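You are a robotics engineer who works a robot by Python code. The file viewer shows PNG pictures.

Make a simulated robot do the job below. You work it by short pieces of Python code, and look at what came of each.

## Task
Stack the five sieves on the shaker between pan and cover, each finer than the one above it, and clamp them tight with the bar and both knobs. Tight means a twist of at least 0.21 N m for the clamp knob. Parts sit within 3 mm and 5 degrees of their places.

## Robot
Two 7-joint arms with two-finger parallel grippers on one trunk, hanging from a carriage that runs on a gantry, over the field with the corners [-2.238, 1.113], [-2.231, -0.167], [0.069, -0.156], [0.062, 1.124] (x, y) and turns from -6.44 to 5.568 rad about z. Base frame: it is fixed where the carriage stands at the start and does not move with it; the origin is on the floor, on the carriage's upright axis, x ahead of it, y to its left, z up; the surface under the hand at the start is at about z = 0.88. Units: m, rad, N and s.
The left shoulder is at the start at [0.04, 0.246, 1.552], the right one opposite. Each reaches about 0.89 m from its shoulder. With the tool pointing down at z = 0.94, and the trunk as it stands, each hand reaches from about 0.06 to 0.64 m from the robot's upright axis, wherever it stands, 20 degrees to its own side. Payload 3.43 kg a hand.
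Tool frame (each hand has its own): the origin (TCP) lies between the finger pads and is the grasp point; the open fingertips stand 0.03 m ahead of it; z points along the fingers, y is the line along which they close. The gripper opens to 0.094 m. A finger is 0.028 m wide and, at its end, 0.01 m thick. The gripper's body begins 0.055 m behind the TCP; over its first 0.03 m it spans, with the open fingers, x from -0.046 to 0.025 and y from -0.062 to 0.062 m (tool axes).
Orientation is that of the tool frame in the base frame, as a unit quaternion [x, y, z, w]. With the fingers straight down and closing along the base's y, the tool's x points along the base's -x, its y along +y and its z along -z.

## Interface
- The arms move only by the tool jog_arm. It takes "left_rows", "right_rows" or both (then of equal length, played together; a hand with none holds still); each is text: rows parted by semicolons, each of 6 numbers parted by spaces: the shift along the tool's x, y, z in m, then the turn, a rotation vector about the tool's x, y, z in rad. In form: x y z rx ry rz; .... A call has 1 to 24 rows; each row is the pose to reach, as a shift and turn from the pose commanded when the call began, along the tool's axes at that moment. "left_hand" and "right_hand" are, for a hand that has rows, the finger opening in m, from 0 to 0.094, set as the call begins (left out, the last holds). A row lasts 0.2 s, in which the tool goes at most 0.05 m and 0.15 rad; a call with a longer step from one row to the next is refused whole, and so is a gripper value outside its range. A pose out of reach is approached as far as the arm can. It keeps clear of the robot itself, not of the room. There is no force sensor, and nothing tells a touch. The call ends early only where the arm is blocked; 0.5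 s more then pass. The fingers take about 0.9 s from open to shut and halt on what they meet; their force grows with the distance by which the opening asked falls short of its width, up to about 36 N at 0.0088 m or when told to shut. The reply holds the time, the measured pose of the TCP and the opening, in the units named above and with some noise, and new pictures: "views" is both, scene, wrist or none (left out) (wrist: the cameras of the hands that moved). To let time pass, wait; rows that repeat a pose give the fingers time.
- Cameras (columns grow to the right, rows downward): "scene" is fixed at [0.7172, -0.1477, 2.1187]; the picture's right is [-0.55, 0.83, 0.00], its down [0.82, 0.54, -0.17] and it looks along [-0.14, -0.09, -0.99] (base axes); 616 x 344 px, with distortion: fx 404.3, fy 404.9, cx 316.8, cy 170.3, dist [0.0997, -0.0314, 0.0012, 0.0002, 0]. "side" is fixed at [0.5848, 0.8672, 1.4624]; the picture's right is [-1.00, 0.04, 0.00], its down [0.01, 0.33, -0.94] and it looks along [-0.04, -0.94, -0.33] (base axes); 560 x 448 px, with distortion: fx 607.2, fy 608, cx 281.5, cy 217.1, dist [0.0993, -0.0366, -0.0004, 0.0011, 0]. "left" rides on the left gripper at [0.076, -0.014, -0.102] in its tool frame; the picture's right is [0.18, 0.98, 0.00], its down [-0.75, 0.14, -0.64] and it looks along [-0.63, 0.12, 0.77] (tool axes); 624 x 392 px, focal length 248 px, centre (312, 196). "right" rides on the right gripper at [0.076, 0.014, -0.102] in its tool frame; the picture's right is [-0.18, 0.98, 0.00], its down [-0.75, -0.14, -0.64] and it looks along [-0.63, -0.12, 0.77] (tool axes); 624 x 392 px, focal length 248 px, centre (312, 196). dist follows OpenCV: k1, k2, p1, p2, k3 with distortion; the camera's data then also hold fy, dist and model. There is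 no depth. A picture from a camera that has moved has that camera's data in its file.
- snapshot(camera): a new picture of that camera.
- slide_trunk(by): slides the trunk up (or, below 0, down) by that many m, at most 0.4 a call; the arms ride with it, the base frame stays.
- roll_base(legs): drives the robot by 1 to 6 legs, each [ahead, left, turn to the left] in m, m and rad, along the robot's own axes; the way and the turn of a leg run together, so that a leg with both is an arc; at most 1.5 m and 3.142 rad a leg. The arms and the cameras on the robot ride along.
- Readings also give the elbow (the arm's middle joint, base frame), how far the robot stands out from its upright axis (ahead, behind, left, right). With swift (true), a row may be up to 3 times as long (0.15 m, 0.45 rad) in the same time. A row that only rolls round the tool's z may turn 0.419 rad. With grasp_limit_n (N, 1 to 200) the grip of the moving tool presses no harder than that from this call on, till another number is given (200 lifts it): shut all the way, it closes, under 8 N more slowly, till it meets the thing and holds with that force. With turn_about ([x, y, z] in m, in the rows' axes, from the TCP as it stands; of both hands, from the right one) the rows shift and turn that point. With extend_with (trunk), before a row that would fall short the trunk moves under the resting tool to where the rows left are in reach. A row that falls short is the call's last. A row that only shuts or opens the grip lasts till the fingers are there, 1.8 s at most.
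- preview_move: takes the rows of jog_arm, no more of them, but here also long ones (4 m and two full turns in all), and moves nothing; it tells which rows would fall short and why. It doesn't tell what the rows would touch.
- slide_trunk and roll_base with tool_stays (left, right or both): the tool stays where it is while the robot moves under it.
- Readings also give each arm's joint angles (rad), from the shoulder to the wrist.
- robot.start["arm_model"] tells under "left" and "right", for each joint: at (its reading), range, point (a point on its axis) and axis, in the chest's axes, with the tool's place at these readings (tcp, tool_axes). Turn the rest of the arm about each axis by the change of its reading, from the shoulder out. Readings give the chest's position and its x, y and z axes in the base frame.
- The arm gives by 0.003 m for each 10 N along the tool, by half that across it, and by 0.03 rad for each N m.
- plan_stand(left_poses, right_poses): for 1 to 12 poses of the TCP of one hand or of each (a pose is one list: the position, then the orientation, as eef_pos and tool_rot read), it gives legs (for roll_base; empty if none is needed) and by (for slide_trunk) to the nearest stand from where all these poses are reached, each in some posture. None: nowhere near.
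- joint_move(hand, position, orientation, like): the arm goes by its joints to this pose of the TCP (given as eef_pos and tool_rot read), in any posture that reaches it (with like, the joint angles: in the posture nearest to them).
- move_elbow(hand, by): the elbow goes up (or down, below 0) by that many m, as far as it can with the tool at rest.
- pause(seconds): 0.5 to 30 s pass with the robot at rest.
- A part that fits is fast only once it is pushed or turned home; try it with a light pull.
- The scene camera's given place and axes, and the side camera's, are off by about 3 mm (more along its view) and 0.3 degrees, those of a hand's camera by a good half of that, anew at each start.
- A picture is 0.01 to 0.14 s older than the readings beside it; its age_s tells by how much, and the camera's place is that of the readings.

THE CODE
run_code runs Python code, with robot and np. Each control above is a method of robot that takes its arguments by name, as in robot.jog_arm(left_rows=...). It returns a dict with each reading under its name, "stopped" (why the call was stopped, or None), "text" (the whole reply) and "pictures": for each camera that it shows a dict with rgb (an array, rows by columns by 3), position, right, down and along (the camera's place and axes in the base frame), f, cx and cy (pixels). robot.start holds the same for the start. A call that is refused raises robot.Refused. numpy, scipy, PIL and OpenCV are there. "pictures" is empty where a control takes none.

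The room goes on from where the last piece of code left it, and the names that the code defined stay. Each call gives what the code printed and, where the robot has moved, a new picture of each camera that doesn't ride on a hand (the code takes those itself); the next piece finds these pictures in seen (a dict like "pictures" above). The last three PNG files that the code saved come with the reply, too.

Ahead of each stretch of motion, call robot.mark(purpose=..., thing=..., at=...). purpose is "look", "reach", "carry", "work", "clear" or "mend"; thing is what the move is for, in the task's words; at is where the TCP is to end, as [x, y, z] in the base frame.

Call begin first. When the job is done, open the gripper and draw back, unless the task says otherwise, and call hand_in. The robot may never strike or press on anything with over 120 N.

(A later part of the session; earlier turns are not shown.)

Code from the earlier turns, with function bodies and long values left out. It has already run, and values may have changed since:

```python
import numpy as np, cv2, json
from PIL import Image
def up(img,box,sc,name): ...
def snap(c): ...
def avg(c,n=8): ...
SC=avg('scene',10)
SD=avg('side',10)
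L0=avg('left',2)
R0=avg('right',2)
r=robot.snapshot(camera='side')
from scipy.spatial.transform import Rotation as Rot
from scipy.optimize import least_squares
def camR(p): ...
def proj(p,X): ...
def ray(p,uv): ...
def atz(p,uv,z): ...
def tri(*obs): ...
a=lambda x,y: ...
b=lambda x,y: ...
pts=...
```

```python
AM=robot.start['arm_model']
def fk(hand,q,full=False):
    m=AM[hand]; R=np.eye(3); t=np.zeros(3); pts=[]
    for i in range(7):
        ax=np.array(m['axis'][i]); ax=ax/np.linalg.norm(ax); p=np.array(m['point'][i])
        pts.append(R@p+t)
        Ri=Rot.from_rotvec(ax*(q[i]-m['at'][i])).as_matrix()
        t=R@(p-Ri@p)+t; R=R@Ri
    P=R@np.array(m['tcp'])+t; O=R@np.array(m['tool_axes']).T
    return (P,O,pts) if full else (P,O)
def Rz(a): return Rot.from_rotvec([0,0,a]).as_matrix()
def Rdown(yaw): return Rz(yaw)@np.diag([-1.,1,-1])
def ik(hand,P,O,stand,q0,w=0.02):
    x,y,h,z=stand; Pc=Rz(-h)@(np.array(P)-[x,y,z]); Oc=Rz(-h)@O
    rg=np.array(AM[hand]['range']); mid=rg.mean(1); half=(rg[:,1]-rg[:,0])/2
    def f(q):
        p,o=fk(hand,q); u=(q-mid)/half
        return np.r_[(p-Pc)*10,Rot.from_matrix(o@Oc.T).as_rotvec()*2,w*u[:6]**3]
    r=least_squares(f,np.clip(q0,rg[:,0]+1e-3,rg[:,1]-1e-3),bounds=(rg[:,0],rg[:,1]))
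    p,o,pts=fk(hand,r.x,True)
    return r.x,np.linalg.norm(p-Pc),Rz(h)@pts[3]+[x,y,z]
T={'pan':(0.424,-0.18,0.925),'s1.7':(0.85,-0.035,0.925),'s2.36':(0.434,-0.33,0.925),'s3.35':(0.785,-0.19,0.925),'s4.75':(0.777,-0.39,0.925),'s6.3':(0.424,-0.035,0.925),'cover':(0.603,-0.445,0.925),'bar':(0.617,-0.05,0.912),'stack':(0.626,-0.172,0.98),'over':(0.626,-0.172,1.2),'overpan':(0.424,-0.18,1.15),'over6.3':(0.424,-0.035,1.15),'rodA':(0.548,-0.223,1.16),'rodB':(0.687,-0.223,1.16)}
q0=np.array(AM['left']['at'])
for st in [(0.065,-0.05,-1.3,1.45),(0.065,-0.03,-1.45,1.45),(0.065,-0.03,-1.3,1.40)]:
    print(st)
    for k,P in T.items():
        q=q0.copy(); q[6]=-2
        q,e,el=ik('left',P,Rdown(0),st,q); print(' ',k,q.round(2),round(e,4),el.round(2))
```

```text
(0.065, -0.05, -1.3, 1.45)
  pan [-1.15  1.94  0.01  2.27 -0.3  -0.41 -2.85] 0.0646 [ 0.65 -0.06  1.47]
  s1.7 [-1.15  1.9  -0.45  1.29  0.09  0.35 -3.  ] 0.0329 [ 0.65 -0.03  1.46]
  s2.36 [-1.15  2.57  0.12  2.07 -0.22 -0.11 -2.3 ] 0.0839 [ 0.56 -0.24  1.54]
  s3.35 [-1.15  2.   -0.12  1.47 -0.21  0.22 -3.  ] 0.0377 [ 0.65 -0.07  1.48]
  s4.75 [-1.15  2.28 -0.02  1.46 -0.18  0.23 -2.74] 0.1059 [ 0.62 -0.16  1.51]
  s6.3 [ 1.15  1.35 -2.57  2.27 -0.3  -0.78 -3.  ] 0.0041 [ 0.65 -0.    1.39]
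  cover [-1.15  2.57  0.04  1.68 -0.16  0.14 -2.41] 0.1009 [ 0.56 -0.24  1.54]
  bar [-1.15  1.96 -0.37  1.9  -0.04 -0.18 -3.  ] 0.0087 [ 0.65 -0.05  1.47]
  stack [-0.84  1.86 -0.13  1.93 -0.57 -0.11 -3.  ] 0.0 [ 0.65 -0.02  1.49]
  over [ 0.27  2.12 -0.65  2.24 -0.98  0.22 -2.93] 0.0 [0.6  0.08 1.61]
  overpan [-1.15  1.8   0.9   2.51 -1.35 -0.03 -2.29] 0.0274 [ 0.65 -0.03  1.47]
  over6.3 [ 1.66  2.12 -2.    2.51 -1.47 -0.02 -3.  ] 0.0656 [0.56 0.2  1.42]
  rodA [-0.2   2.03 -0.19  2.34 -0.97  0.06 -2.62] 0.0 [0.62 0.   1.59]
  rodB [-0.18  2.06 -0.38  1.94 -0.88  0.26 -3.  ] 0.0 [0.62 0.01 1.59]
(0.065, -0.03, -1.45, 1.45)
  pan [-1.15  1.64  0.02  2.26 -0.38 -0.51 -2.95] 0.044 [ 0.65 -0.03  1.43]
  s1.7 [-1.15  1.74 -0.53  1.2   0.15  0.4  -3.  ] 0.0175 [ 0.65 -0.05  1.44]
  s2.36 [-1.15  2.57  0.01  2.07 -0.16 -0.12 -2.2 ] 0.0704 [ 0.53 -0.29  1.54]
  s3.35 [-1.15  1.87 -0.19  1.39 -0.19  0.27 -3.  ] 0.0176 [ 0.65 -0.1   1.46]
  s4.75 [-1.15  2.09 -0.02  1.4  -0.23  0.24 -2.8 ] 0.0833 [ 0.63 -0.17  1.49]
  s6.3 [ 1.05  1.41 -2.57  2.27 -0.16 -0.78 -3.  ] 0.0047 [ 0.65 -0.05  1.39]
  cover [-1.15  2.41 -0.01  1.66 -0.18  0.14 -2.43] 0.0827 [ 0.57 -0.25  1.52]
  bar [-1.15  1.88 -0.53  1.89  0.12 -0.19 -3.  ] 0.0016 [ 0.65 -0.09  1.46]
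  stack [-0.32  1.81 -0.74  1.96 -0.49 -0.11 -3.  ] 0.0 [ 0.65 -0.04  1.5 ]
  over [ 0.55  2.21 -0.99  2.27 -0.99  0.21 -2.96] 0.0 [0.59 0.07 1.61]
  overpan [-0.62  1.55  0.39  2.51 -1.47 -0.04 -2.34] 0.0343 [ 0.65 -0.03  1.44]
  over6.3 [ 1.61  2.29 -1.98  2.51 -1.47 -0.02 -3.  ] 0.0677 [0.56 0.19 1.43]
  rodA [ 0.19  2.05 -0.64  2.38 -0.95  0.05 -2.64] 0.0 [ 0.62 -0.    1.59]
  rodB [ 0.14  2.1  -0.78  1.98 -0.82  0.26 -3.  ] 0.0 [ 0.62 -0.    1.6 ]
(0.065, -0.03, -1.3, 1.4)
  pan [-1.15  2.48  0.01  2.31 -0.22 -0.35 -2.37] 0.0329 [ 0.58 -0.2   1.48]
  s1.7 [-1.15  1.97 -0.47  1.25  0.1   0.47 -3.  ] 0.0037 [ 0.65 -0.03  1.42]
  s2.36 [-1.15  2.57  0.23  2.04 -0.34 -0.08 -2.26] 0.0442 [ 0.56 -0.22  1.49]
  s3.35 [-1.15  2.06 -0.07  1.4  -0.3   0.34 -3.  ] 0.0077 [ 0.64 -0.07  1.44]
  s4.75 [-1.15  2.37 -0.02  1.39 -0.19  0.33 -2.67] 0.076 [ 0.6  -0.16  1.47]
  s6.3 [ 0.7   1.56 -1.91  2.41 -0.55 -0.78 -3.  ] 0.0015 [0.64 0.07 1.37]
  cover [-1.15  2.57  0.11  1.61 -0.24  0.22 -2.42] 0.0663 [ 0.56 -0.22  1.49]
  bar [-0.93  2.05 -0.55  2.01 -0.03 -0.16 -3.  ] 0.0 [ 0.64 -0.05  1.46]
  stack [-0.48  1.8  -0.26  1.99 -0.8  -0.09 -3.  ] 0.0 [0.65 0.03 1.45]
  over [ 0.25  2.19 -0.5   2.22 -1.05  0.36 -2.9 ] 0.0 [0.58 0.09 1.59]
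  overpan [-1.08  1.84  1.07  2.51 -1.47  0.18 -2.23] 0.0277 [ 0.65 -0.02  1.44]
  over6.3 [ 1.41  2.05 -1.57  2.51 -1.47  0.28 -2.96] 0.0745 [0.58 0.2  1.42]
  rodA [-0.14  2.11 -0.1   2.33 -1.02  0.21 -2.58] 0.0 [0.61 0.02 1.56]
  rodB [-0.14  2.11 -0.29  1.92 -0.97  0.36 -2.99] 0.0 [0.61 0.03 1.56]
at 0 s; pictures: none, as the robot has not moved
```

```python
import time
class Arm:
    def __init__(s,hand):
        m=AM[hand]; s.ax=np.array([np.array(a)/np.linalg.norm(a) for a in m['axis']]); s.p=np.array(m['point']); s.at=np.array(m['at'])
        s.tcp=np.array(m['tcp']); s.O=Rot.from_matrix(np.array(m['tool_axes']).T).as_matrix(); s.rg=np.array(m['range'])
        s.K=np.array([[[0,-a[2],a[1]],[a[2],0,-a[0]],[-a[1],a[0],0]] for a in s.ax])
    def fk(s,Q):
        n=len(Q);R=np.tile(np.eye(3),(n,1,1));t=np.zeros((n,3));ps=[];axs=[]
        for i in range(7):
            ps.append(R@s.p[i]+t);axs.append(R@s.ax[i])
            d=(Q[:,i]-s.at[i])[:,None,None]
            Ri=np.eye(3)+np.sin(d)*s.K[i]+(1-np.cos(d))*(s.K[i]@s.K[i])
            t=np.einsum('nij,nj->ni',R,s.p[i]-Ri@s.p[i])+t;R=R@Ri
        return R@s.tcp+t,R@s.O,np.stack(ps,1),np.stack(axs,1)
    def ik(s,P,O,Q,it=60,lim=True):
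        Q=Q.copy()
        for k in range(it):
            p,o,ps,axs=s.fk(Q)
            e=np.concatenate([P-p,0.3*Rot.from_matrix(O@o.transpose(0,2,1)).as_rotvec()],1)
            J=np.concatenate([np.cross(axs,p[:,None]-ps),0.3*axs],2).transpose(0,2,1)
            dq=np.einsum('nji,nj->ni',J,np.linalg.solve(J@J.transpose(0,2,1)+1e-4*np.eye(6),e[...,None])[...,0])
            dq*=np.minimum(1,0.4/np.abs(dq).max(1,keepdims=True).clip(1e-9))
            Q+=dq; Q[:,6]=(Q[:,6]+np.pi)%(2*np.pi)-np.pi
            if lim: Q[:,:6]=np.clip(Q[:,:6],s.rg[:6,0],s.rg[:6,1])
        return Q,np.linalg.norm(e,axis=1),ps
AL=Arm('left');AR=Arm('right')
rng=np.random.default_rng(0)
def margins(A,st,T,n=60,verbose=False):
    x,y,h,z=st; keys=list(T); P=np.array([Rz(-h)@(np.array(T[k])-[x,y,z]) for k in keys]); P=np.repeat(P,n,0)
    Q0=rng.uniform(A.rg[:,0],A.rg[:,1],(len(P),7)); Q0[:,4:6]*=0.3
    Q,e,ps=A.ik(P,Rz(-h)@Rdown(0),Q0,40)
    mg=np.minimum(Q-A.rg[:,0],A.rg[:,1]-Q)[:,:6]; mg[:,3]=np.minimum(mg[:,3],Q[:,3]-0.5); mg=mg.min(1); mg[e>1e-3]=-1
    out={}
    for i,k in enumerate(keys):
        sl=slice(i*n,(i+1)*n); q=Q[sl];m=mg[sl]; up_=(q[:,1]>1.57)&(q[:,0]<1.2); lo=(q[:,1]<1.57)&(q[:,0]>0)
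        out[k]=(np.where(up_,m,-1).max(),np.where(lo,m,-1).max())
        if verbose:
            j=np.where(up_,m,-1).argmax(); j2=np.where(lo,m,-1).argmax()
            print(k,np.round(out[k],2),q[j].round(2),q[j2].round(2),(Rz(h)@ps[sl][j2,3]+[x,y,z]).round(2))
    return out
t=time.time()
for A,nm,sts in [(AL,'L',[(0.065,y,h,z) for h,y in[(-1.0,0.04),(-1.3,-0.05),(-1.57,-0.05),(-1.57,0.1)] for z in(1.25,1.35,1.45,1.55)]),(AR,'R',[(0.065,y,h,z) for h,y in[(0.4,0.1),(0.8,0.05),(0.8,-0.1)] for z in(1.25,1.35,1.45)])]:
    for st in sts:
        o=margins(A,st,T,40); v=np.array(list(o.values())); ks=list(o)
        print(nm,st,'up',v[:,0].min().round(2),[k for k in ks if o[k][0]<0.05],'lo',v[:,1].min().round(2),[k for k in ks if o[k][1]<0.05])
print(time.time()-t)
```

```text
L (0.065, 0.04, -1.0, 1.25) up -1.0 ['pan', 's2.36', 's3.35', 's4.75', 's6.3', 'cover', 'overpan', 'over6.3', 'rodA', 'rodB'] lo -1.0 ['s4.75', 's6.3', 'over6.3']
L (0.065, 0.04, -1.0, 1.35) up -1.0 ['pan', 's1.7', 's2.36', 's3.35', 's4.75', 's6.3', 'cover', 'over6.3'] lo -1.0 ['s4.75', 'cover', 'over6.3']
L (0.065, 0.04, -1.0, 1.45) up -1.0 ['pan', 's1.7', 's2.36', 's3.35', 's4.75', 's6.3', 'cover', 'bar', 'stack', 'overpan', 'over6.3', 'rodB'] lo -1.0 ['s4.75', 'cover', 'over6.3']
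L (0.065, 0.04, -1.0, 1.55) up -1.0 ['pan', 's1.7', 's2.36', 's3.35', 's4.75', 's6.3', 'cover', 'bar', 'stack', 'overpan', 'over6.3', 'rodA', 'rodB'] lo -1.0 ['s1.7', 's3.35', 's4.75', 'cover']
L (0.065, -0.05, -1.3, 1.25) up -1.0 ['pan', 's4.75', 's6.3', 'cover', 'overpan', 'over6.3'] lo -1.0 ['pan', 's6.3', 'overpan', 'over6.3']
L (0.065, -0.05, -1.3, 1.35) up -1.0 ['pan', 's2.36', 's4.75', 's6.3', 'cover', 'overpan', 'over6.3'] lo -1.0 ['s6.3', 'overpan', 'over6.3']
L (0.065, -0.05, -1.3, 1.45) up -1.0 ['pan', 's1.7', 's2.36', 's3.35', 's4.75', 's6.3', 'cover', 'overpan', 'over6.3'] lo -1.0 ['overpan', 'over6.3']
L (0.065, -0.05, -1.3, 1.55) up -1.0 ['pan', 's1.7', 's2.36', 's3.35', 's4.75', 's6.3', 'cover', 'bar', 'stack', 'overpan', 'over6.3'] lo -1.0 ['s1.7', 's4.75', 'over6.3']
L (0.065, -0.05, -1.57, 1.25) up -1.0 ['pan', 's6.3', 'over', 'overpan', 'over6.3'] lo -1.0 ['pan', 's6.3', 'overpan', 'over6.3']
L (0.065, -0.05, -1.57, 1.35) up -1.0 ['pan', 's6.3', 'overpan', 'over6.3', 'rodA'] lo -1.0 ['pan', 's6.3', 'overpan', 'over6.3', 'rodA']
L (0.065, -0.05, -1.57, 1.45) up -1.0 ['pan', 's1.7', 's2.36', 's4.75', 's6.3', 'cover', 'overpan', 'over6.3'] lo -1.0 ['overpan', 'over6.3']
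L (0.065, -0.05, -1.57, 1.55) up -1.0 ['pan', 's1.7', 's2.36', 's3.35', 's4.75', 's6.3', 'cover', 'bar', 'overpan', 'over6.3'] lo -1.0 ['s1.7', 's4.75', 'overpan', 'over6.3']
L (0.065, 0.1, -1.57, 1.25) up -1.0 ['s4.75', 's6.3', 'cover', 'overpan', 'over6.3'] lo -1.0 ['s6.3', 'overpan', 'over6.3']
L (0.065, 0.1, -1.57, 1.35) up -1.0 ['s2.36', 's4.75', 's6.3', 'cover', 'overpan', 'over6.3'] lo -1.0 ['s6.3', 'overpan', 'over6.3']
L (0.065, 0.1, -1.57, 1.45) up -1.0 ['pan', 's1.7', 's2.36', 's3.35', 's4.75', 's6.3', 'cover', 'over6.3'] lo -1.0 ['s4.75', 'overpan', 'over6.3']
L (0.065, 0.1, -1.57, 1.55) up -1.0 ['pan', 's1.7', 's2.36', 's3.35', 's4.75', 's6.3', 'cover', 'bar', 'stack', 'over6.3'] lo -1.0 ['s1.7', 's4.75', 'cover', 'over6.3']
R (0.065, 0.1, 0.4, 1.25) up -1.0 ['pan', 's1.7', 's3.35', 's4.75', 's6.3', 'overpan', 'over6.3'] lo -1.0 ['pan', 's1.7', 's6.3', 'overpan', 'over6.3']
R (0.065, 0.1, 0.4, 1.35) up -1.0 ['s1.7', 's3.35', 's4.75', 's6.3', 'bar', 'overpan', 'over6.3'] lo -1.0 ['s1.7', 's4.75', 'overpan', 'over6.3']
R (0.065, 0.1, 0.4, 1.45) up -1.0 ['pan', 's1.7', 's3.35', 's4.75', 's6.3', 'cover', 'bar', 'stack', 'overpan', 'over6.3'] lo -1.0 ['s1.7', 's4.75', 'overpan', 'over6.3']
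R (0.065, 0.05, 0.8, 1.25) up -1.0 ['pan', 's6.3', 'over', 'overpan', 'over6.3', 'rodA'] lo -1.0 ['pan', 's6.3', 'overpan', 'over6.3']
R (0.065, 0.05, 0.8, 1.35) up -1.0 ['s1.7', 's6.3', 'overpan', 'over6.3'] lo -1.0 ['overpan', 'over6.3']
R (0.065, 0.05, 0.8, 1.45) up -1.0 ['s1.7', 's3.35', 's4.75', 's6.3', 'bar', 'overpan', 'over6.3'] lo -1.0 ['overpan', 'over6.3']
R (0.065, -0.1, 0.8, 1.25) up -1.0 ['pan', 's1.7', 's2.36', 'overpan', 'over6.3', 'rodA'] lo -1.0 ['pan', 's2.36', 'overpan', 'over6.3', 'rodA']
R (0.065, -0.1, 0.8, 1.35) up -1.0 ['pan', 's1.7', 's3.35', 's6.3', 'bar', 'overpan', 'over6.3', 'rodA'] lo -1.0 ['overpan', 'over6.3', 'rodA']
R (0.065, -0.1, 0.8, 1.45) up -1.0 ['pan', 's1.7', 's3.35', 's4.75', 's6.3', 'bar', 'stack', 'overpan', 'over6.3'] lo -1.0 ['s1.7', 'overpan', 'over6.3']
6.1445231437683105
at 0 s; pictures: none, as the robot has not moved
```

```python
b0=atz(SC,(436,217),0.0); print('cab floor corner',b0)
for z in (0.7,0.8,0.9,1.0): print(z,atz(SC,(533,196),z))
T2={'pan':(0.44,-0.28,0.925),'s1.7':(0.80,-0.10,0.925),'s2.36':(0.434,-0.43,0.925),'s3.35':(0.785,-0.29,0.925),'s4.75':(0.727,-0.44,0.925),'s6.3':(0.47,-0.1,0.925),'cover':(0.603,-0.445,0.925),'bar':(0.617,-0.05,0.912),'stack':(0.617,-0.273,0.98),'over':(0.617,-0.273,1.2),'overpan':(0.47,-0.28,1.12),'over6.3':(0.5,-0.12,1.12),'rodA':(0.548,-0.223,1.18),'rodB':(0.687,-0.223,1.16)}
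res=[]
for x in (0.0,0.065):
  for h in (0.6,0.8,1.0,1.2,1.4):
    for y in (0.15,0.07,0.0,-0.08):
      for z in (1.33,1.39,1.45):
        st=(x,y,h,z); o=margins(AR,st,T2,40); v=np.array(list(o.values())); ks=list(o)
        res.append((v[:,0].min(),v[:,1].min(),st,ks[v[:,0].argmin()],ks[v[:,1].argmin()]))
for r in sorted(res,key=lambda r:-r[0])[:10]: print('up',r)
for r in sorted(res,key=lambda r:-r[1])[:10]: print('lo',r)
```

```text
cab floor corner [0.2759 0.2987 0.    ]
0.7 [0.1776 0.3864 0.7   ]
0.8 [0.2156 0.3487 0.8   ]
0.9 [0.2536 0.3111 0.9   ]
1.0 [0.2917 0.2734 1.    ]
up (np.float64(-1.0), np.float64(-1.0), (0.0, 0.15, 0.6, 1.33), 's1.7', 's4.75')
up (np.float64(-1.0), np.float64(-1.0), (0.0, 0.15, 0.6, 1.39), 's1.7', 's3.35')
up (np.float64(-1.0), np.float64(-1.0), (0.0, 0.15, 0.6, 1.45), 's1.7', 's1.7')
up (np.float64(-1.0), np.float64(0.1679821288521013), (0.0, 0.07, 0.6, 1.33), 's1.7', 'over6.3')
up (np.float64(-1.0), np.float64(-0.22454935857210412), (0.0, 0.07, 0.6, 1.39), 's1.7', 's4.75')
up (np.float64(-1.0), np.float64(-1.0), (0.0, 0.07, 0.6, 1.45), 's1.7', 's1.7')
up (np.float64(-1.0), np.float64(0.0), (0.0, 0.0, 0.6, 1.33), 's1.7', 'over6.3')
up (np.float64(-1.0), np.float64(0.025684492079925625), (0.0, 0.0, 0.6, 1.39), 's1.7', 's1.7')
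up (np.float64(-1.0), np.float64(-1.0), (0.0, 0.0, 0.6, 1.45), 'pan', 's1.7')
up (np.float64(-1.0), np.float64(0.006091655870619661), (0.0, -0.08, 0.6, 1.33), 's1.7', 'over6.3')
lo (np.float64(-1.0), np.float64(0.1679821288521013), (0.0, 0.07, 0.6, 1.33), 's1.7', 'over6.3')
lo (np.float64(-1.0), np.float64(0.11623752244574392), (0.0, 0.0, 0.8, 1.39), 's1.7', 'over6.3')
lo (np.float64(-1.0), np.float64(0.10339540112116197), (0.0, 0.07, 0.8, 1.33), 's1.7', 'over6.3')
lo (np.float64(-1.0), np.float64(0.09338945695454859), (0.0, -0.08, 1.0, 1.45), 's1.7', 'overpan')
lo (np.float64(-1.0), np.float64(0.08721074469688339), (0.0, 0.0, 0.8, 1.45), 's1.7', 's4.75')
lo (np.float64(-1.0), np.float64(0.08598318934898463), (0.065, 0.07, 0.6, 1.45), 's1.7', 'over6.3')
lo (np.float64(-1.0), np.float64(0.07407476583686945), (0.0, 0.0, 0.8, 1.33), 's1.7', 'over6.3')
lo (np.float64(-1.0), np.float64(0.05421054865946551), (0.065, 0.0, 0.6, 1.45), 's1.7', 'overpan')
lo (np.float64(-1.0), np.float64(0.04719743184272662), (0.0, -0.08, 0.8, 1.39), 's1.7', 'overpan')
lo (np.float64(-1.0), np.float64(0.037617439484970205), (0.0, 0.0, 1.0, 1.39), 's1.7', 'over6.3')
at 0 s; pictures: none, as the robot has not moved
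```

```python
T3={'pan':(0.44,-0.28,0.925),'panup':(0.45,-0.30,1.02),'s1.7':(0.803,-0.062,0.925),'s2.36':(0.434,-0.432,0.925),'s3.35':(0.775,-0.19,0.925),'s4.75':(0.727,-0.455,0.925),'s6.3':(0.465,-0.055,0.925),'s6.3up':(0.54,-0.05,1.12),'cover':(0.603,-0.445,0.925),'bar':(0.617,-0.05,0.912),'stack':(0.617,-0.273,0.98),'barover':(0.617,-0.223,1.19),'rodA':(0.548,-0.223,1.18),'rodB':(0.687,-0.223,1.16)}
res=[]
for x in (0.03,0.065):
  for h in (0.6,0.7,0.8,0.9,1.0):
    for y in (0.05,0.0,-0.05):
      for z in (1.39,1.42,1.45):
        st=(x,y,h,z); o=margins(AR,st,T3,50); v=np.array(list(o.values())); ks=list(o)
        res.append((round(v[:,1].min(),2),st,[ks[i] for i in np.argsort(v[:,1])[:3]],np.sort(v[:,1])[:3].round(2)))
for r in sorted(res,key=lambda r:-r[0])[:12]: print('lo',r)
for i in range(4):
    r=robot.snapshot(camera='right'); p=r['pictures']['right']; print(p['position'],p['right'],p['down'],p['age_s'])
print(r.keys())
```

```text
lo (np.float64(0.19), (0.03, -0.05, 0.7, 1.42), ['panup', 'rodA', 's1.7'], array([0.19, 0.2 , 0.23]))
lo (np.float64(0.19), (0.03, -0.05, 0.8, 1.45), ['rodA', 's6.3up', 'panup'], array([0.19, 0.23, 0.23]))
lo (np.float64(0.19), (0.03, 0.0, 0.9, 1.45), ['s6.3up', 'rodA', 's4.75'], array([0.19, 0.2 , 0.26]))
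lo (np.float64(0.19), (0.065, 0.05, 0.6, 1.45), ['s6.3up', 's4.75', 'rodA'], array([0.19, 0.22, 0.22]))
lo (np.float64(0.18), (0.03, 0.0, 0.6, 1.39), ['panup', 's6.3up', 's1.7'], array([0.18, 0.2 , 0.24]))
lo (np.float64(0.17), (0.03, 0.0, 0.8, 1.45), ['s6.3up', 'rodA', 's4.75'], array([0.17, 0.21, 0.26]))
lo (np.float64(0.16), (0.03, 0.05, 0.8, 1.39), ['s6.3up', 'rodA', 's4.75'], array([0.16, 0.24, 0.26]))
lo (np.float64(0.16), (0.03, 0.0, 0.9, 1.42), ['s6.3up', 'rodA', 'panup'], array([0.16, 0.18, 0.24]))
lo (np.float64(0.15), (0.03, 0.05, 0.8, 1.42), ['s4.75', 's6.3up', 'rodA'], array([0.15, 0.18, 0.24]))
lo (np.float64(0.15), (0.065, 0.05, 0.6, 1.39), ['s6.3up', 'rodA', 'panup'], array([0.15, 0.16, 0.19]))
lo (np.float64(0.15), (0.065, -0.05, 0.6, 1.45), ['rodA', 's1.7', 'panup'], array([0.15, 0.17, 0.19]))
lo (np.float64(0.15), (0.065, 0.05, 0.7, 1.45), ['s6.3up', 'rodA', 'pan'], array([0.15, 0.17, 0.21]))
[ 0.246  -0.4126  1.3426] [0.1828 0.9832 0.0011] [ 0.754  -0.1409  0.6416] 0.034
[ 0.246  -0.4126  1.3426] [0.1828 0.9832 0.0011] [ 0.754  -0.1409  0.6416] 0.034
[ 0.246  -0.4126  1.3426] [0.1828 0.9832 0.0011] [ 0.754  -0.1409  0.6416] 0.034
[ 0.246  -0.4126  1.3426] [0.1828 0.9832 0.0011] [ 0.754  -0.1409  0.6416] 0.034
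dict_keys(['stopped', 'text', 'taken', 'pictures'])
at 0 s; pictures: none, as the robot has not moved
```

```python
robot.mark(purpose="reach",thing="pan",at=[0.43,-0.28,0.93])
r=robot.roll_base(legs=[[0.024,-0.035,0.8]]); LAST=r
print(r['text'])
R1=avg('right',3); L1=avg('left',2)
Image.fromarray(np.vstack([L1['rgb'],R1['rgb']])).resize((1248,1568),Image.BICUBIC).save('c.png')
```

```text
time_s: 2.6
left_eef_pos: [0.0752, 0.5322, 1.2985]
left_tool_rot: [-0.393, 0.919, 0.0, -0.001]
left_gripper_width: 0.094
left_joint angles: [-0.778, 2.231, 0.541, 2.035, -1.058, 0.253, 2.519]
left_elbow: [-0.1782, 0.481, 1.6893]
right_eef_pos: [0.5656, -0.0839, 1.2412]
right_tool_rot: [-0.393, 0.92, 0.0, 0.0]
right_gripper_width: 0.094
right_joint angles: [-0.428, 2.15, -0.124, 2.236, -0.785, 0.079, 2.363]
right_elbow: [0.5196, -0.2858, 1.7025]
trunk travel left (down, up): [-0.705, 0.076]
robot x, y, heading: [0.0342, -0.0216, 0.804]
stands out: [0.48, 0.094, 0.589, 0.616]
chest position: [0.0364, -0.0221, 1.553]
chest axes: [[0.6912, 0.7227, -0.0001], [-0.7227, 0.6912, -0.0001], [0.0, 0.0001, 1.0]]
at 3 s; pictures: scene, side, c.png
```

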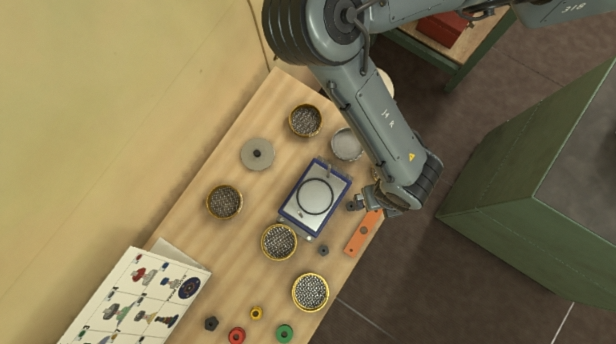

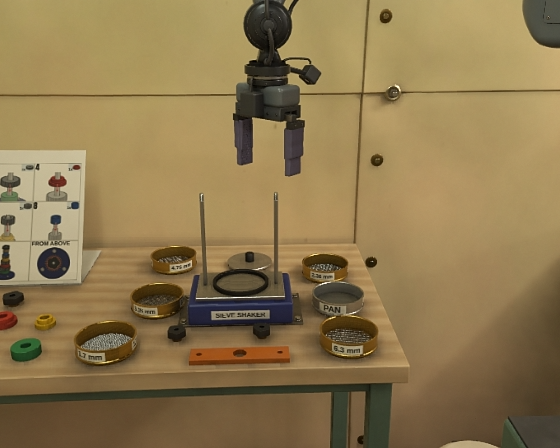

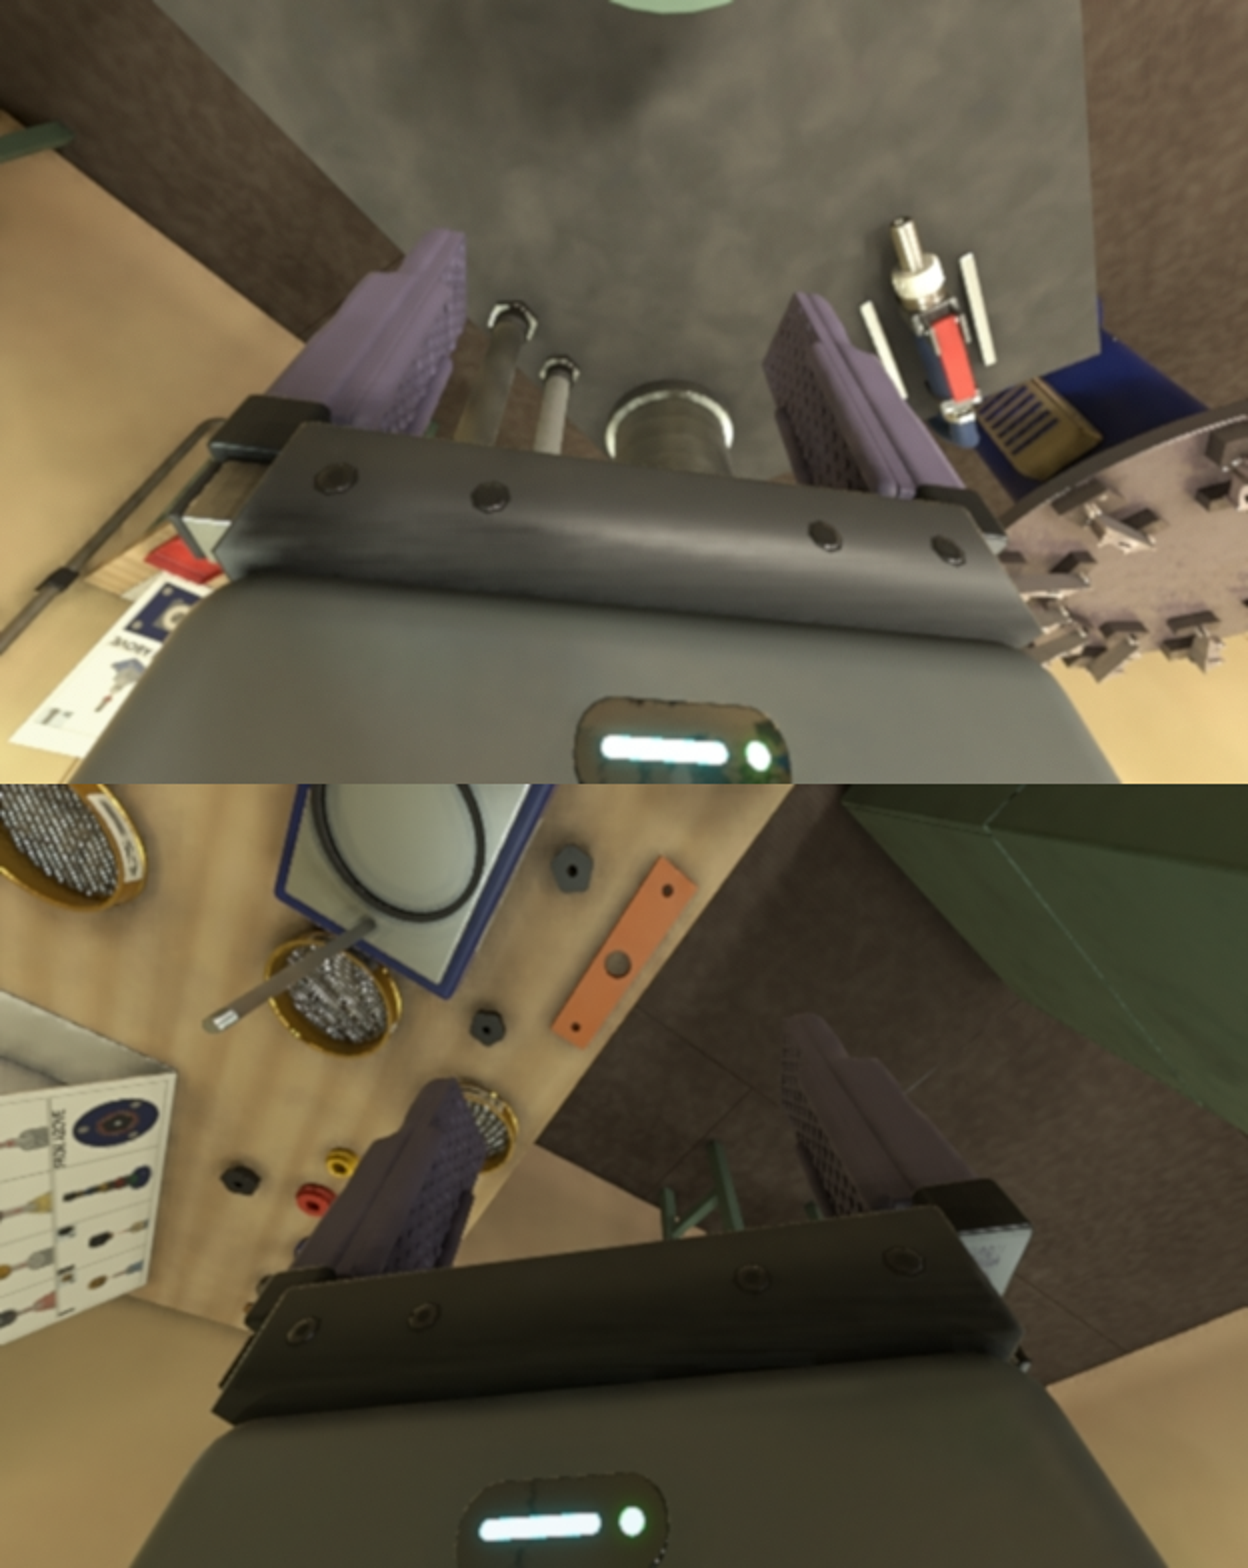

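```python
print(L1['position'])
for nm,uv in [('post1',(256,160)),('post2',(280,186)),('col',(335,215)),('colL',(303,215)),('colR',(367,218)),('green',(335,6)),('corner',(549,177)),('edge',(541,0)),('edgeL',(77,0)),('edgeL2',(200,130)),('tool',(462,140))]:
    print(nm,atz(L1,uv,0.95))
for uv in [(510,260),(560,225),(623,202),(560,338)]: print('disc ray',ray(L1,uv))
Image.fromarray(L0['rgb']).resize((1248,784),Image.BICUBIC).save('a.png')
up(SC['rgb'],(500,0,616,344),3,'b.png')
```

```text
[0.0328 0.4668 1.3995]
post1 [0.2831 0.6341 0.95  ]
post2 [0.2832 0.7164 0.95  ]
col [0.2239 0.8652 0.95  ]
colL [0.2914 0.8212 0.95  ]
colR [0.1608 0.919  0.95  ]
green [0.0158 0.5009 0.95  ]
corner [-0.2319  1.0224  0.95  ]
edge [-0.2328  0.655   0.95  ]
edgeL [0.3197 0.2944 0.95  ]
edgeL2 [0.3287 0.524  0.95  ]
tool [-0.0903  0.8226  0.95  ]
disc ray [-0.1603  0.8725 -0.4615]
disc ray [-0.308   0.8164 -0.4884]
disc ray [-0.4293  0.7717 -0.4692]
disc ray [-0.1614  0.9513 -0.2628]
at 3 s; pictures: a.png, b.png
```

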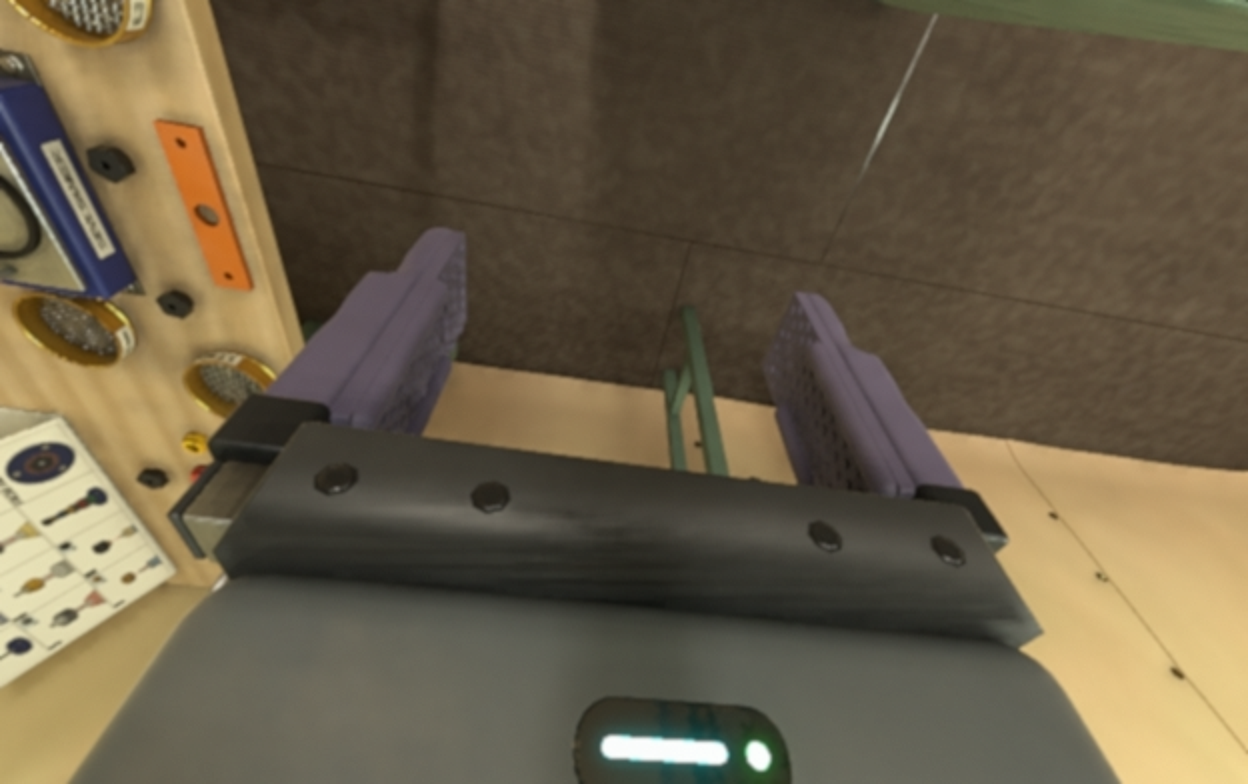

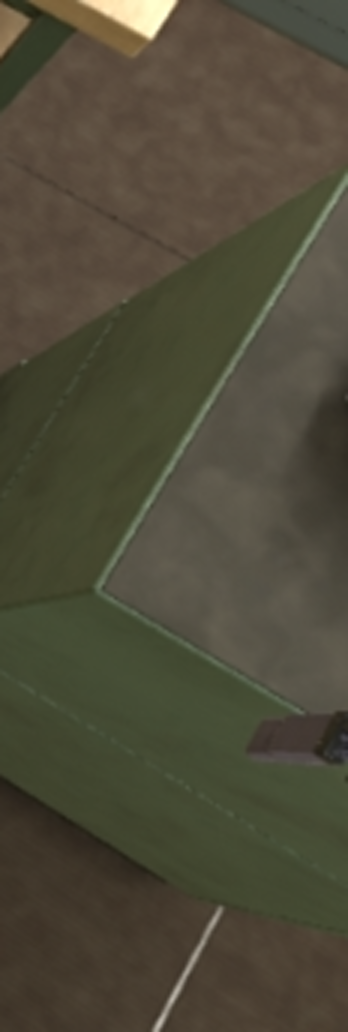

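```python
def chest(r): return np.array(r['chest position']),np.array(r['chest axes']).T
def toolpose(r): return np.array(r['right_eef_pos']),Rot.from_quat(r['right_tool_rot']).as_matrix()
def sols(r,P,O,dz=0,n=400):
    c,C=chest(r); c=c+[0,0,dz]
    Q0=rng.uniform(AR.rg[:,0],AR.rg[:,1],(n,7)); Q0[:,4:6]*=0.3
    Q,e,ps=AR.ik(C.T@(np.array(P)-c),C.T@O,Q0,60)
    ok=e<2e-4; Q=Q[ok]; el=ps[ok,3]@C.T+c
    mg=np.minimum(Q-AR.rg[:,0],AR.rg[:,1]-Q).min(1)
    return Q,el,mg
Ph=np.array([0.45,-0.29,1.23]); Oh=Rdown(np.radians(12))
Q,el,mg=sols(LAST,Ph,Oh)
o=np.argsort(el[:,2])
for i in o[::max(1,len(o)//25)]: print(Q[i].round(2),el[i].round(2),mg[i].round(2))
def rowstr(P0,O0,poses):
    return ';'.join(' '.join('%.5f'%v for v in np.r_[O0.T@(np.array(P)-P0),Rot.from_matrix(O0.T@O).as_rotvec()]) for P,O in poses)
P0,O0=toolpose(LAST)
pv=robot.preview_move(right_rows=rowstr(P0,O0,[(Ph,Oh),((0.435,-0.28,1.0),Oh),((0.435,-0.28,0.925),Oh)]))
print(pv)
```

```text
[ 1.63  2.4  -1.83  2.48 -1.47 -0.2   2.25] [ 0.26 -0.5   1.53] 0.0
[ 1.63  2.4  -1.83  2.48 -1.47 -0.2   2.25] [ 0.26 -0.5   1.53] 0.0
[ 1.63  2.4  -1.83  2.48 -1.47 -0.2   2.25] [ 0.26 -0.5   1.53] 0.0
[ 1.63  2.4  -1.83  2.48 -1.47 -0.2   2.25] [ 0.26 -0.5   1.53] 0.0
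[ 1.53  0.31  1.81  2.48  1.47 -0.2   2.52] [ 0.55 -0.03  1.53] 0.0
[ 1.53  0.31  1.81  2.48  1.47 -0.2   2.52] [ 0.55 -0.03  1.53] 0.0
[ 1.63  2.4  -1.83  2.48 -1.46 -0.2   2.25] [ 0.26 -0.5   1.53] 0.0
[ 1.61  2.4  -1.83  2.48 -1.45 -0.2   2.25] [ 0.27 -0.5   1.54] 0.01
[ 1.62  0.33  1.83  2.49  1.36 -0.19  2.52] [ 0.56 -0.03  1.56] 0.03
[ 1.35  2.36 -1.76  2.49 -1.23 -0.17  2.26] [ 0.28 -0.5   1.6 ] 0.02
[ 1.19  2.34 -1.71  2.5  -1.11 -0.16  2.27] [ 0.3  -0.49  1.63] 0.02
[ 1.97  0.43  1.9   2.5   0.97 -0.15  2.49] [ 0.55 -0.08  1.66] 0.01
[ 0.95  2.32 -1.63  2.5  -0.92 -0.15  2.29] [ 0.32 -0.47  1.67] 0.01
[ 0.81  2.32 -1.58  2.5  -0.81 -0.14  2.3 ] [ 0.33 -0.46  1.7 ] 0.01
[ 2.21  0.51  1.92  2.5   0.72 -0.13  2.46] [ 0.54 -0.13  1.71] 0.01
[ 2.25  0.52  1.92  2.5   0.67 -0.13  2.46] [ 0.54 -0.14  1.72] 0.01
[ 0.52  2.32 -1.49  2.51 -0.59 -0.12  2.32] [ 0.37 -0.42  1.74] 0.01
[ 2.42  0.57  1.92  2.51  0.51 -0.12  2.44] [ 0.52 -0.17  1.75] 0.01
[ 0.35  2.34 -1.43  2.51 -0.46 -0.12  2.33] [ 0.39 -0.4   1.75] 0.01
[ 2.52  0.6   1.92  2.51  0.41 -0.11  2.43] [ 0.51 -0.2   1.76] 0.0
[ 2.59  0.62  1.91  2.51  0.34 -0.11  2.42] [ 0.5  -0.21  1.77] 0.0
[ 0.09  2.37 -1.35  2.51 -0.24 -0.11  2.36] [ 0.42 -0.35  1.77] 0.0
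[ 0.05  2.38 -1.34  2.51 -0.21 -0.11  2.36] [ 0.42 -0.34  1.78] 0.0
[ 2.84  0.69  1.88  2.51  0.1  -0.11  2.4 ] [ 0.47 -0.27  1.78] 0.0
[ 2.92  0.71  1.87  2.51  0.03 -0.11  2.39] [ 0.46 -0.29  1.78] 0.0
[ 2.97  0.72  1.86  2.51 -0.02 -0.11  2.38] [ 0.45 -0.3   1.78] 0.0
[ 2.93  0.71  1.86  2.51  0.01 -0.11  2.39] [ 0.46 -0.29  1.78] 0.0
{'stopped': None, 'text': 'every row is in reach', 'every row is in reach': '', 'pictures': {}}
at 3 s; pictures: scene, side
```

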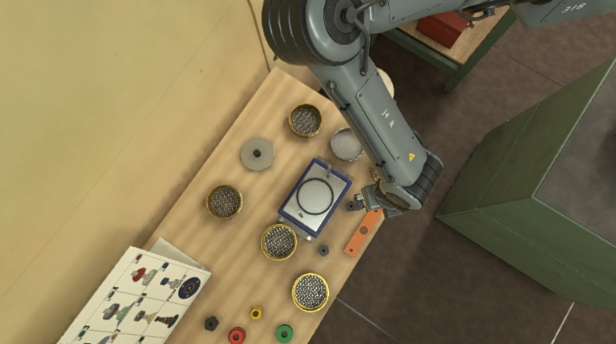

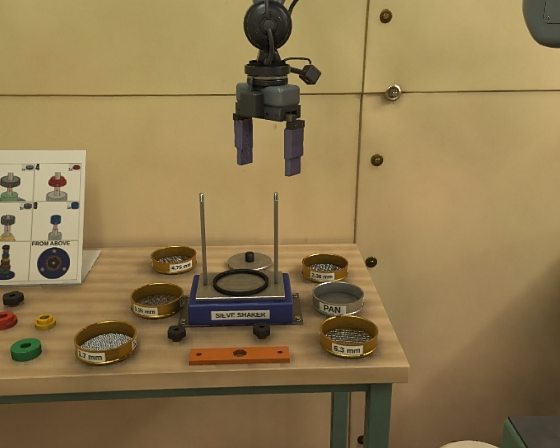

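```python
def PV(seq,dz=0):
    P0,O0=toolpose(LAST)
    try:
        pv=robot.preview_move(right_rows=rowstr(P0,O0,[(np.array(p[:3])+[0,0,dz],Rdown(np.radians(p[3]))) for p in seq])); return pv['text']
    except robot.Refused as e: return 'REF '+str(e)
seq=[(0.5,-0.25,1.08,20),(0.435,-0.28,0.925,12),(0.44,-0.29,1.0,12),(0.55,-0.36,1.0,12),(0.628,-0.273,0.985,12),(0.628,-0.273,1.15,12),(0.75,-0.1,1.15,50),(0.803,-0.065,0.925,65),(0.803,-0.065,1.03,65),(0.63,-0.08,1.03,0),(0.617,-0.172,1.01,0),(0.617,-0.172,1.17,0),(0.45,-0.42,1.1,12),(0.444,-0.43,0.925,12),(0.6,-0.38,1.06,12),(0.628,-0.273,1.04,12)]
for dz in (0.0,0.06,0.11,0.16): print(dz,PV(seq,dz))
seq=[(0.785,-0.188,1.1,0),(0.785,-0.188,0.925,0),(0.617,-0.172,1.17,0),(0.741,-0.406,1.17,45),(0.741,-0.406,0.925,45),(0.617,-0.172,1.19,0),(0.46,-0.12,1.05,45),(0.46,-0.12,0.925,45),(0.617,-0.27,1.19,0),(0.603,-0.445,0.925,0)]
for dz in (0.0,0.06,0.11,0.16): print(dz,PV(seq,dz))
```

```text
0.0 right hand would fall short: row 8 (row 8: the arm is stretched; short by 0.023 m and 0.017 rad; another posture of the arm reaches the last pose; with extend_with the robot looks for a place from which the rows are in reach)
0.06 right hand would fall short: row 8, 9, 10 (row 8: joint 1 at its end (1 is at the shoulder); short by 0.158 m and 0.175 rad; another posture of the arm reaches the last pose; with extend_with the robot looks for a place from which the rows are in reach)
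0.11 right hand would fall short: row 8, 9, 10 (row 8: joint 1 at its end (1 is at the shoulder); short by 0.115 m and 0.122 rad; another posture of the arm reaches the last pose; with extend_with the robot looks for a place from which the rows are in reach)
0.16 right hand would fall short: row 8, 9 (row 8: joint 1 at its end (1 is at the shoulder); short by 0.072 m and 0.087 rad; another posture of the arm reaches the last pose; with extend_with the robot looks for a place from which the rows are in reach)
0.0 right hand would fall short: row 1, 2, 3, 5, 6, 7, 8, 9 (row 1: joint 1 at its end (1 is at the shoulder); short by 0.024 m and 0.07 rad; another posture of the arm reaches the last pose; with extend_with the robot looks for a place from which the rows are in reach)
0.06 right hand would fall short: row 2, 3, 5, 6, 8, 9 (row 2: joint 1 at its end (1 is at the shoulder); short by 0.141 m and 0.0 rad; another posture of the arm reaches the last pose; with extend_with the robot looks for a place from which the rows are in reach)
0.11 right hand would fall short: row 2, 3, 5, 8 (row 2: joint 1 at its end (1 is at the shoulder); short by 0.09 m and 0.0 rad; another posture of the arm reaches the last pose; with extend_with the robot looks for a place from which the rows are in reach)
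0.16 right hand would fall short: row 2, 7 (row 2: joint 1 at its end (1 is at the shoulder); short by 0.039 m and 0.0 rad; another posture of the arm reaches the last pose; with extend_with the robot looks for a place from which the rows are in reach)
at 3 s; pictures: scene, side
```

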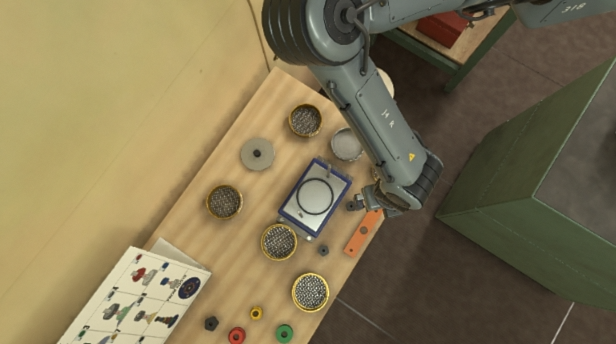

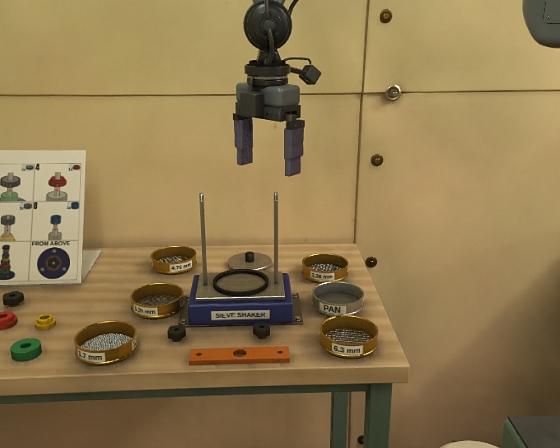

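```python
Ph=np.array([0.45,-0.30,1.205]); Oh=Rdown(np.radians(12))
Q,el,mg=sols(LAST,Ph,Oh)
sel=(Q[:,1]>1.57); Q=Q[sel]; el=el[sel]; mg=mg[sel]
for i in np.argsort(Q[:,0])[::max(1,len(Q)//12)]: print(Q[i].round(2),el[i].round(2),mg[i].round(2))
qt=Q[np.abs(Q[:,0]-1.2).argmin()]; print(qt)
q0=np.array(LAST['right_joint angles']); c,C=chest(LAST)
S=np.linspace(0,1,11)[:,None]; p,o,ps,_=AR.fk(q0+(qt-q0)*S)
for i in range(11): print((C@p[i]+c).round(3),(C@o[i][:,2]).round(2),(C@ps[i,3]+c).round(2))
```

```text
[-1.03  2.57 -1.16  2.45  0.76 -0.19  2.47] [ 0.56 -0.14  1.68] 0.0
[-0.81  2.49 -1.17  2.45  0.54 -0.17  2.44] [ 0.54 -0.18  1.72] 0.06
[-0.51  2.39 -1.22  2.46  0.26 -0.16  2.39] [ 0.51 -0.25  1.75] 0.06
[-0.33  2.35 -1.27  2.46  0.1  -0.15  2.37] [ 0.49 -0.29  1.76] 0.06
[ 0.05  2.28 -1.39  2.46 -0.19 -0.15  2.32] [ 0.44 -0.36  1.75] 0.06
[ 0.25  2.27 -1.46  2.45 -0.34 -0.16  2.3 ] [ 0.41 -0.39  1.74] 0.06
[ 0.5   2.26 -1.56  2.45 -0.51 -0.17  2.27] [ 0.38 -0.42  1.72] 0.06
[ 0.68  2.26 -1.64  2.45 -0.64 -0.18  2.25] [ 0.36 -0.45  1.7 ] 0.06
[ 0.97  2.28 -1.74  2.44 -0.85 -0.2   2.22] [ 0.33 -0.47  1.66] 0.07
[ 1.22  2.32 -1.83  2.44 -1.04 -0.22  2.19] [ 0.3  -0.49  1.62] 0.08
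[ 1.65  2.42 -1.93  2.42 -1.4  -0.27  2.16] [ 0.26 -0.5   1.52] 0.06
[ 1.71  2.44 -1.95  2.42 -1.46 -0.28  2.15] [ 0.25 -0.5   1.51] 0.0
[ 1.71  2.44 -1.95  2.42 -1.47 -0.28  2.15] [ 0.25 -0.5   1.51] 0.0
[ 1.2165  2.3205 -1.829   2.4379 -1.04   -0.2187  2.1946]
[ 0.568 -0.085  1.241] [ 0. -0. -1.] [ 0.52 -0.29  1.71]
[ 0.584 -0.124  1.256] [ 0.06 -0.05 -1.  ] [ 0.5  -0.31  1.72]
[ 0.594 -0.164  1.269] [ 0.11 -0.09 -0.99] [ 0.48 -0.33  1.73]
[ 0.596 -0.203  1.28 ] [ 0.14 -0.12 -0.98] [ 0.46 -0.35  1.74]
[ 0.59  -0.24   1.286] [ 0.16 -0.15 -0.98] [ 0.43 -0.37  1.74]
[ 0.578 -0.271  1.285] [ 0.16 -0.16 -0.97] [ 0.41 -0.4   1.73]
[ 0.559 -0.296  1.279] [ 0.15 -0.16 -0.98] [ 0.38 -0.42  1.72]
[ 0.536 -0.313  1.266] [ 0.12 -0.15 -0.98] [ 0.36 -0.44  1.7 ]
[ 0.509 -0.32   1.249] [ 0.09 -0.11 -0.99] [ 0.34 -0.46  1.68]
[ 0.48  -0.315  1.228] [ 0.05 -0.06 -1.  ] [ 0.32 -0.48  1.65]
[ 0.45  -0.3    1.205] [-0.  0. -1.] [ 0.3  -0.49  1.62]
at 3 s; pictures: none, as the robot has not moved
```

```python
VIEWS={}
def view(name,n=3):
    p=avg('right',n); p['reading']={k:LAST[k] for k in('right_eef_pos','right_tool_rot','right_gripper_width','right_joint angles','chest position','chest axes')}
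    VIEWS[name]=p; return p
def show(p,name='h.png',sc=2.4,box=None):
    box=box or (0,0,p['rgb'].shape[1],p['rgb'].shape[0]); up(p['rgb'],box,sc,name)
R1['reading']={k:LAST[k] for k in('right_eef_pos','right_tool_rot','right_gripper_width','right_joint angles','chest position','chest axes')}; VIEWS['R1']=R1
R0['reading']={k:robot.start[k] for k in('right_eef_pos','right_tool_rot','right_gripper_width','right_joint angles','chest position','chest axes')}; VIEWS['R0']=R0
robot.mark(purpose="reach",thing="pan",at=[0.435,-0.28,0.93])
r=robot.joint_move(hand='right',position=list(Ph),orientation=list(Rot.from_matrix(Oh).as_quat()),like=list(map(float,qt))); LAST=r
print(r['text'])
show(view('R2'))
```

```text
time_s: 6.5
left_eef_pos: [0.075, 0.5324, 1.2985]
left_tool_rot: [-0.393, 0.919, 0.0, -0.001]
left_gripper_width: 0.094
left_joint angles: [-0.771, 2.231, 0.541, 2.037, -1.063, 0.257, 2.519]
left_elbow: [-0.1812, 0.4803, 1.6896]
right_eef_pos: [0.4504, -0.3, 1.2052]
right_tool_rot: [-0.105, 0.994, 0.0, 0.001]
right_gripper_width: 0.094
right_joint angles: [1.236, 2.33, -1.82, 2.438, -1.066, -0.209, 2.192]
right_elbow: [0.2915, -0.4934, 1.6105]
trunk travel left (down, up): [-0.705, 0.076]
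robot x, y, heading: [0.0342, -0.0216, 0.804]
stands out: [0.48, 0.243, 0.589, 0.585]
chest position: [0.035, -0.0205, 1.551]
chest axes: [[0.6909, 0.723, 0.0], [-0.723, 0.6909, 0.0], [0.0, 0.0, 1.0]]
at 7 s; pictures: scene, side, h.png
```

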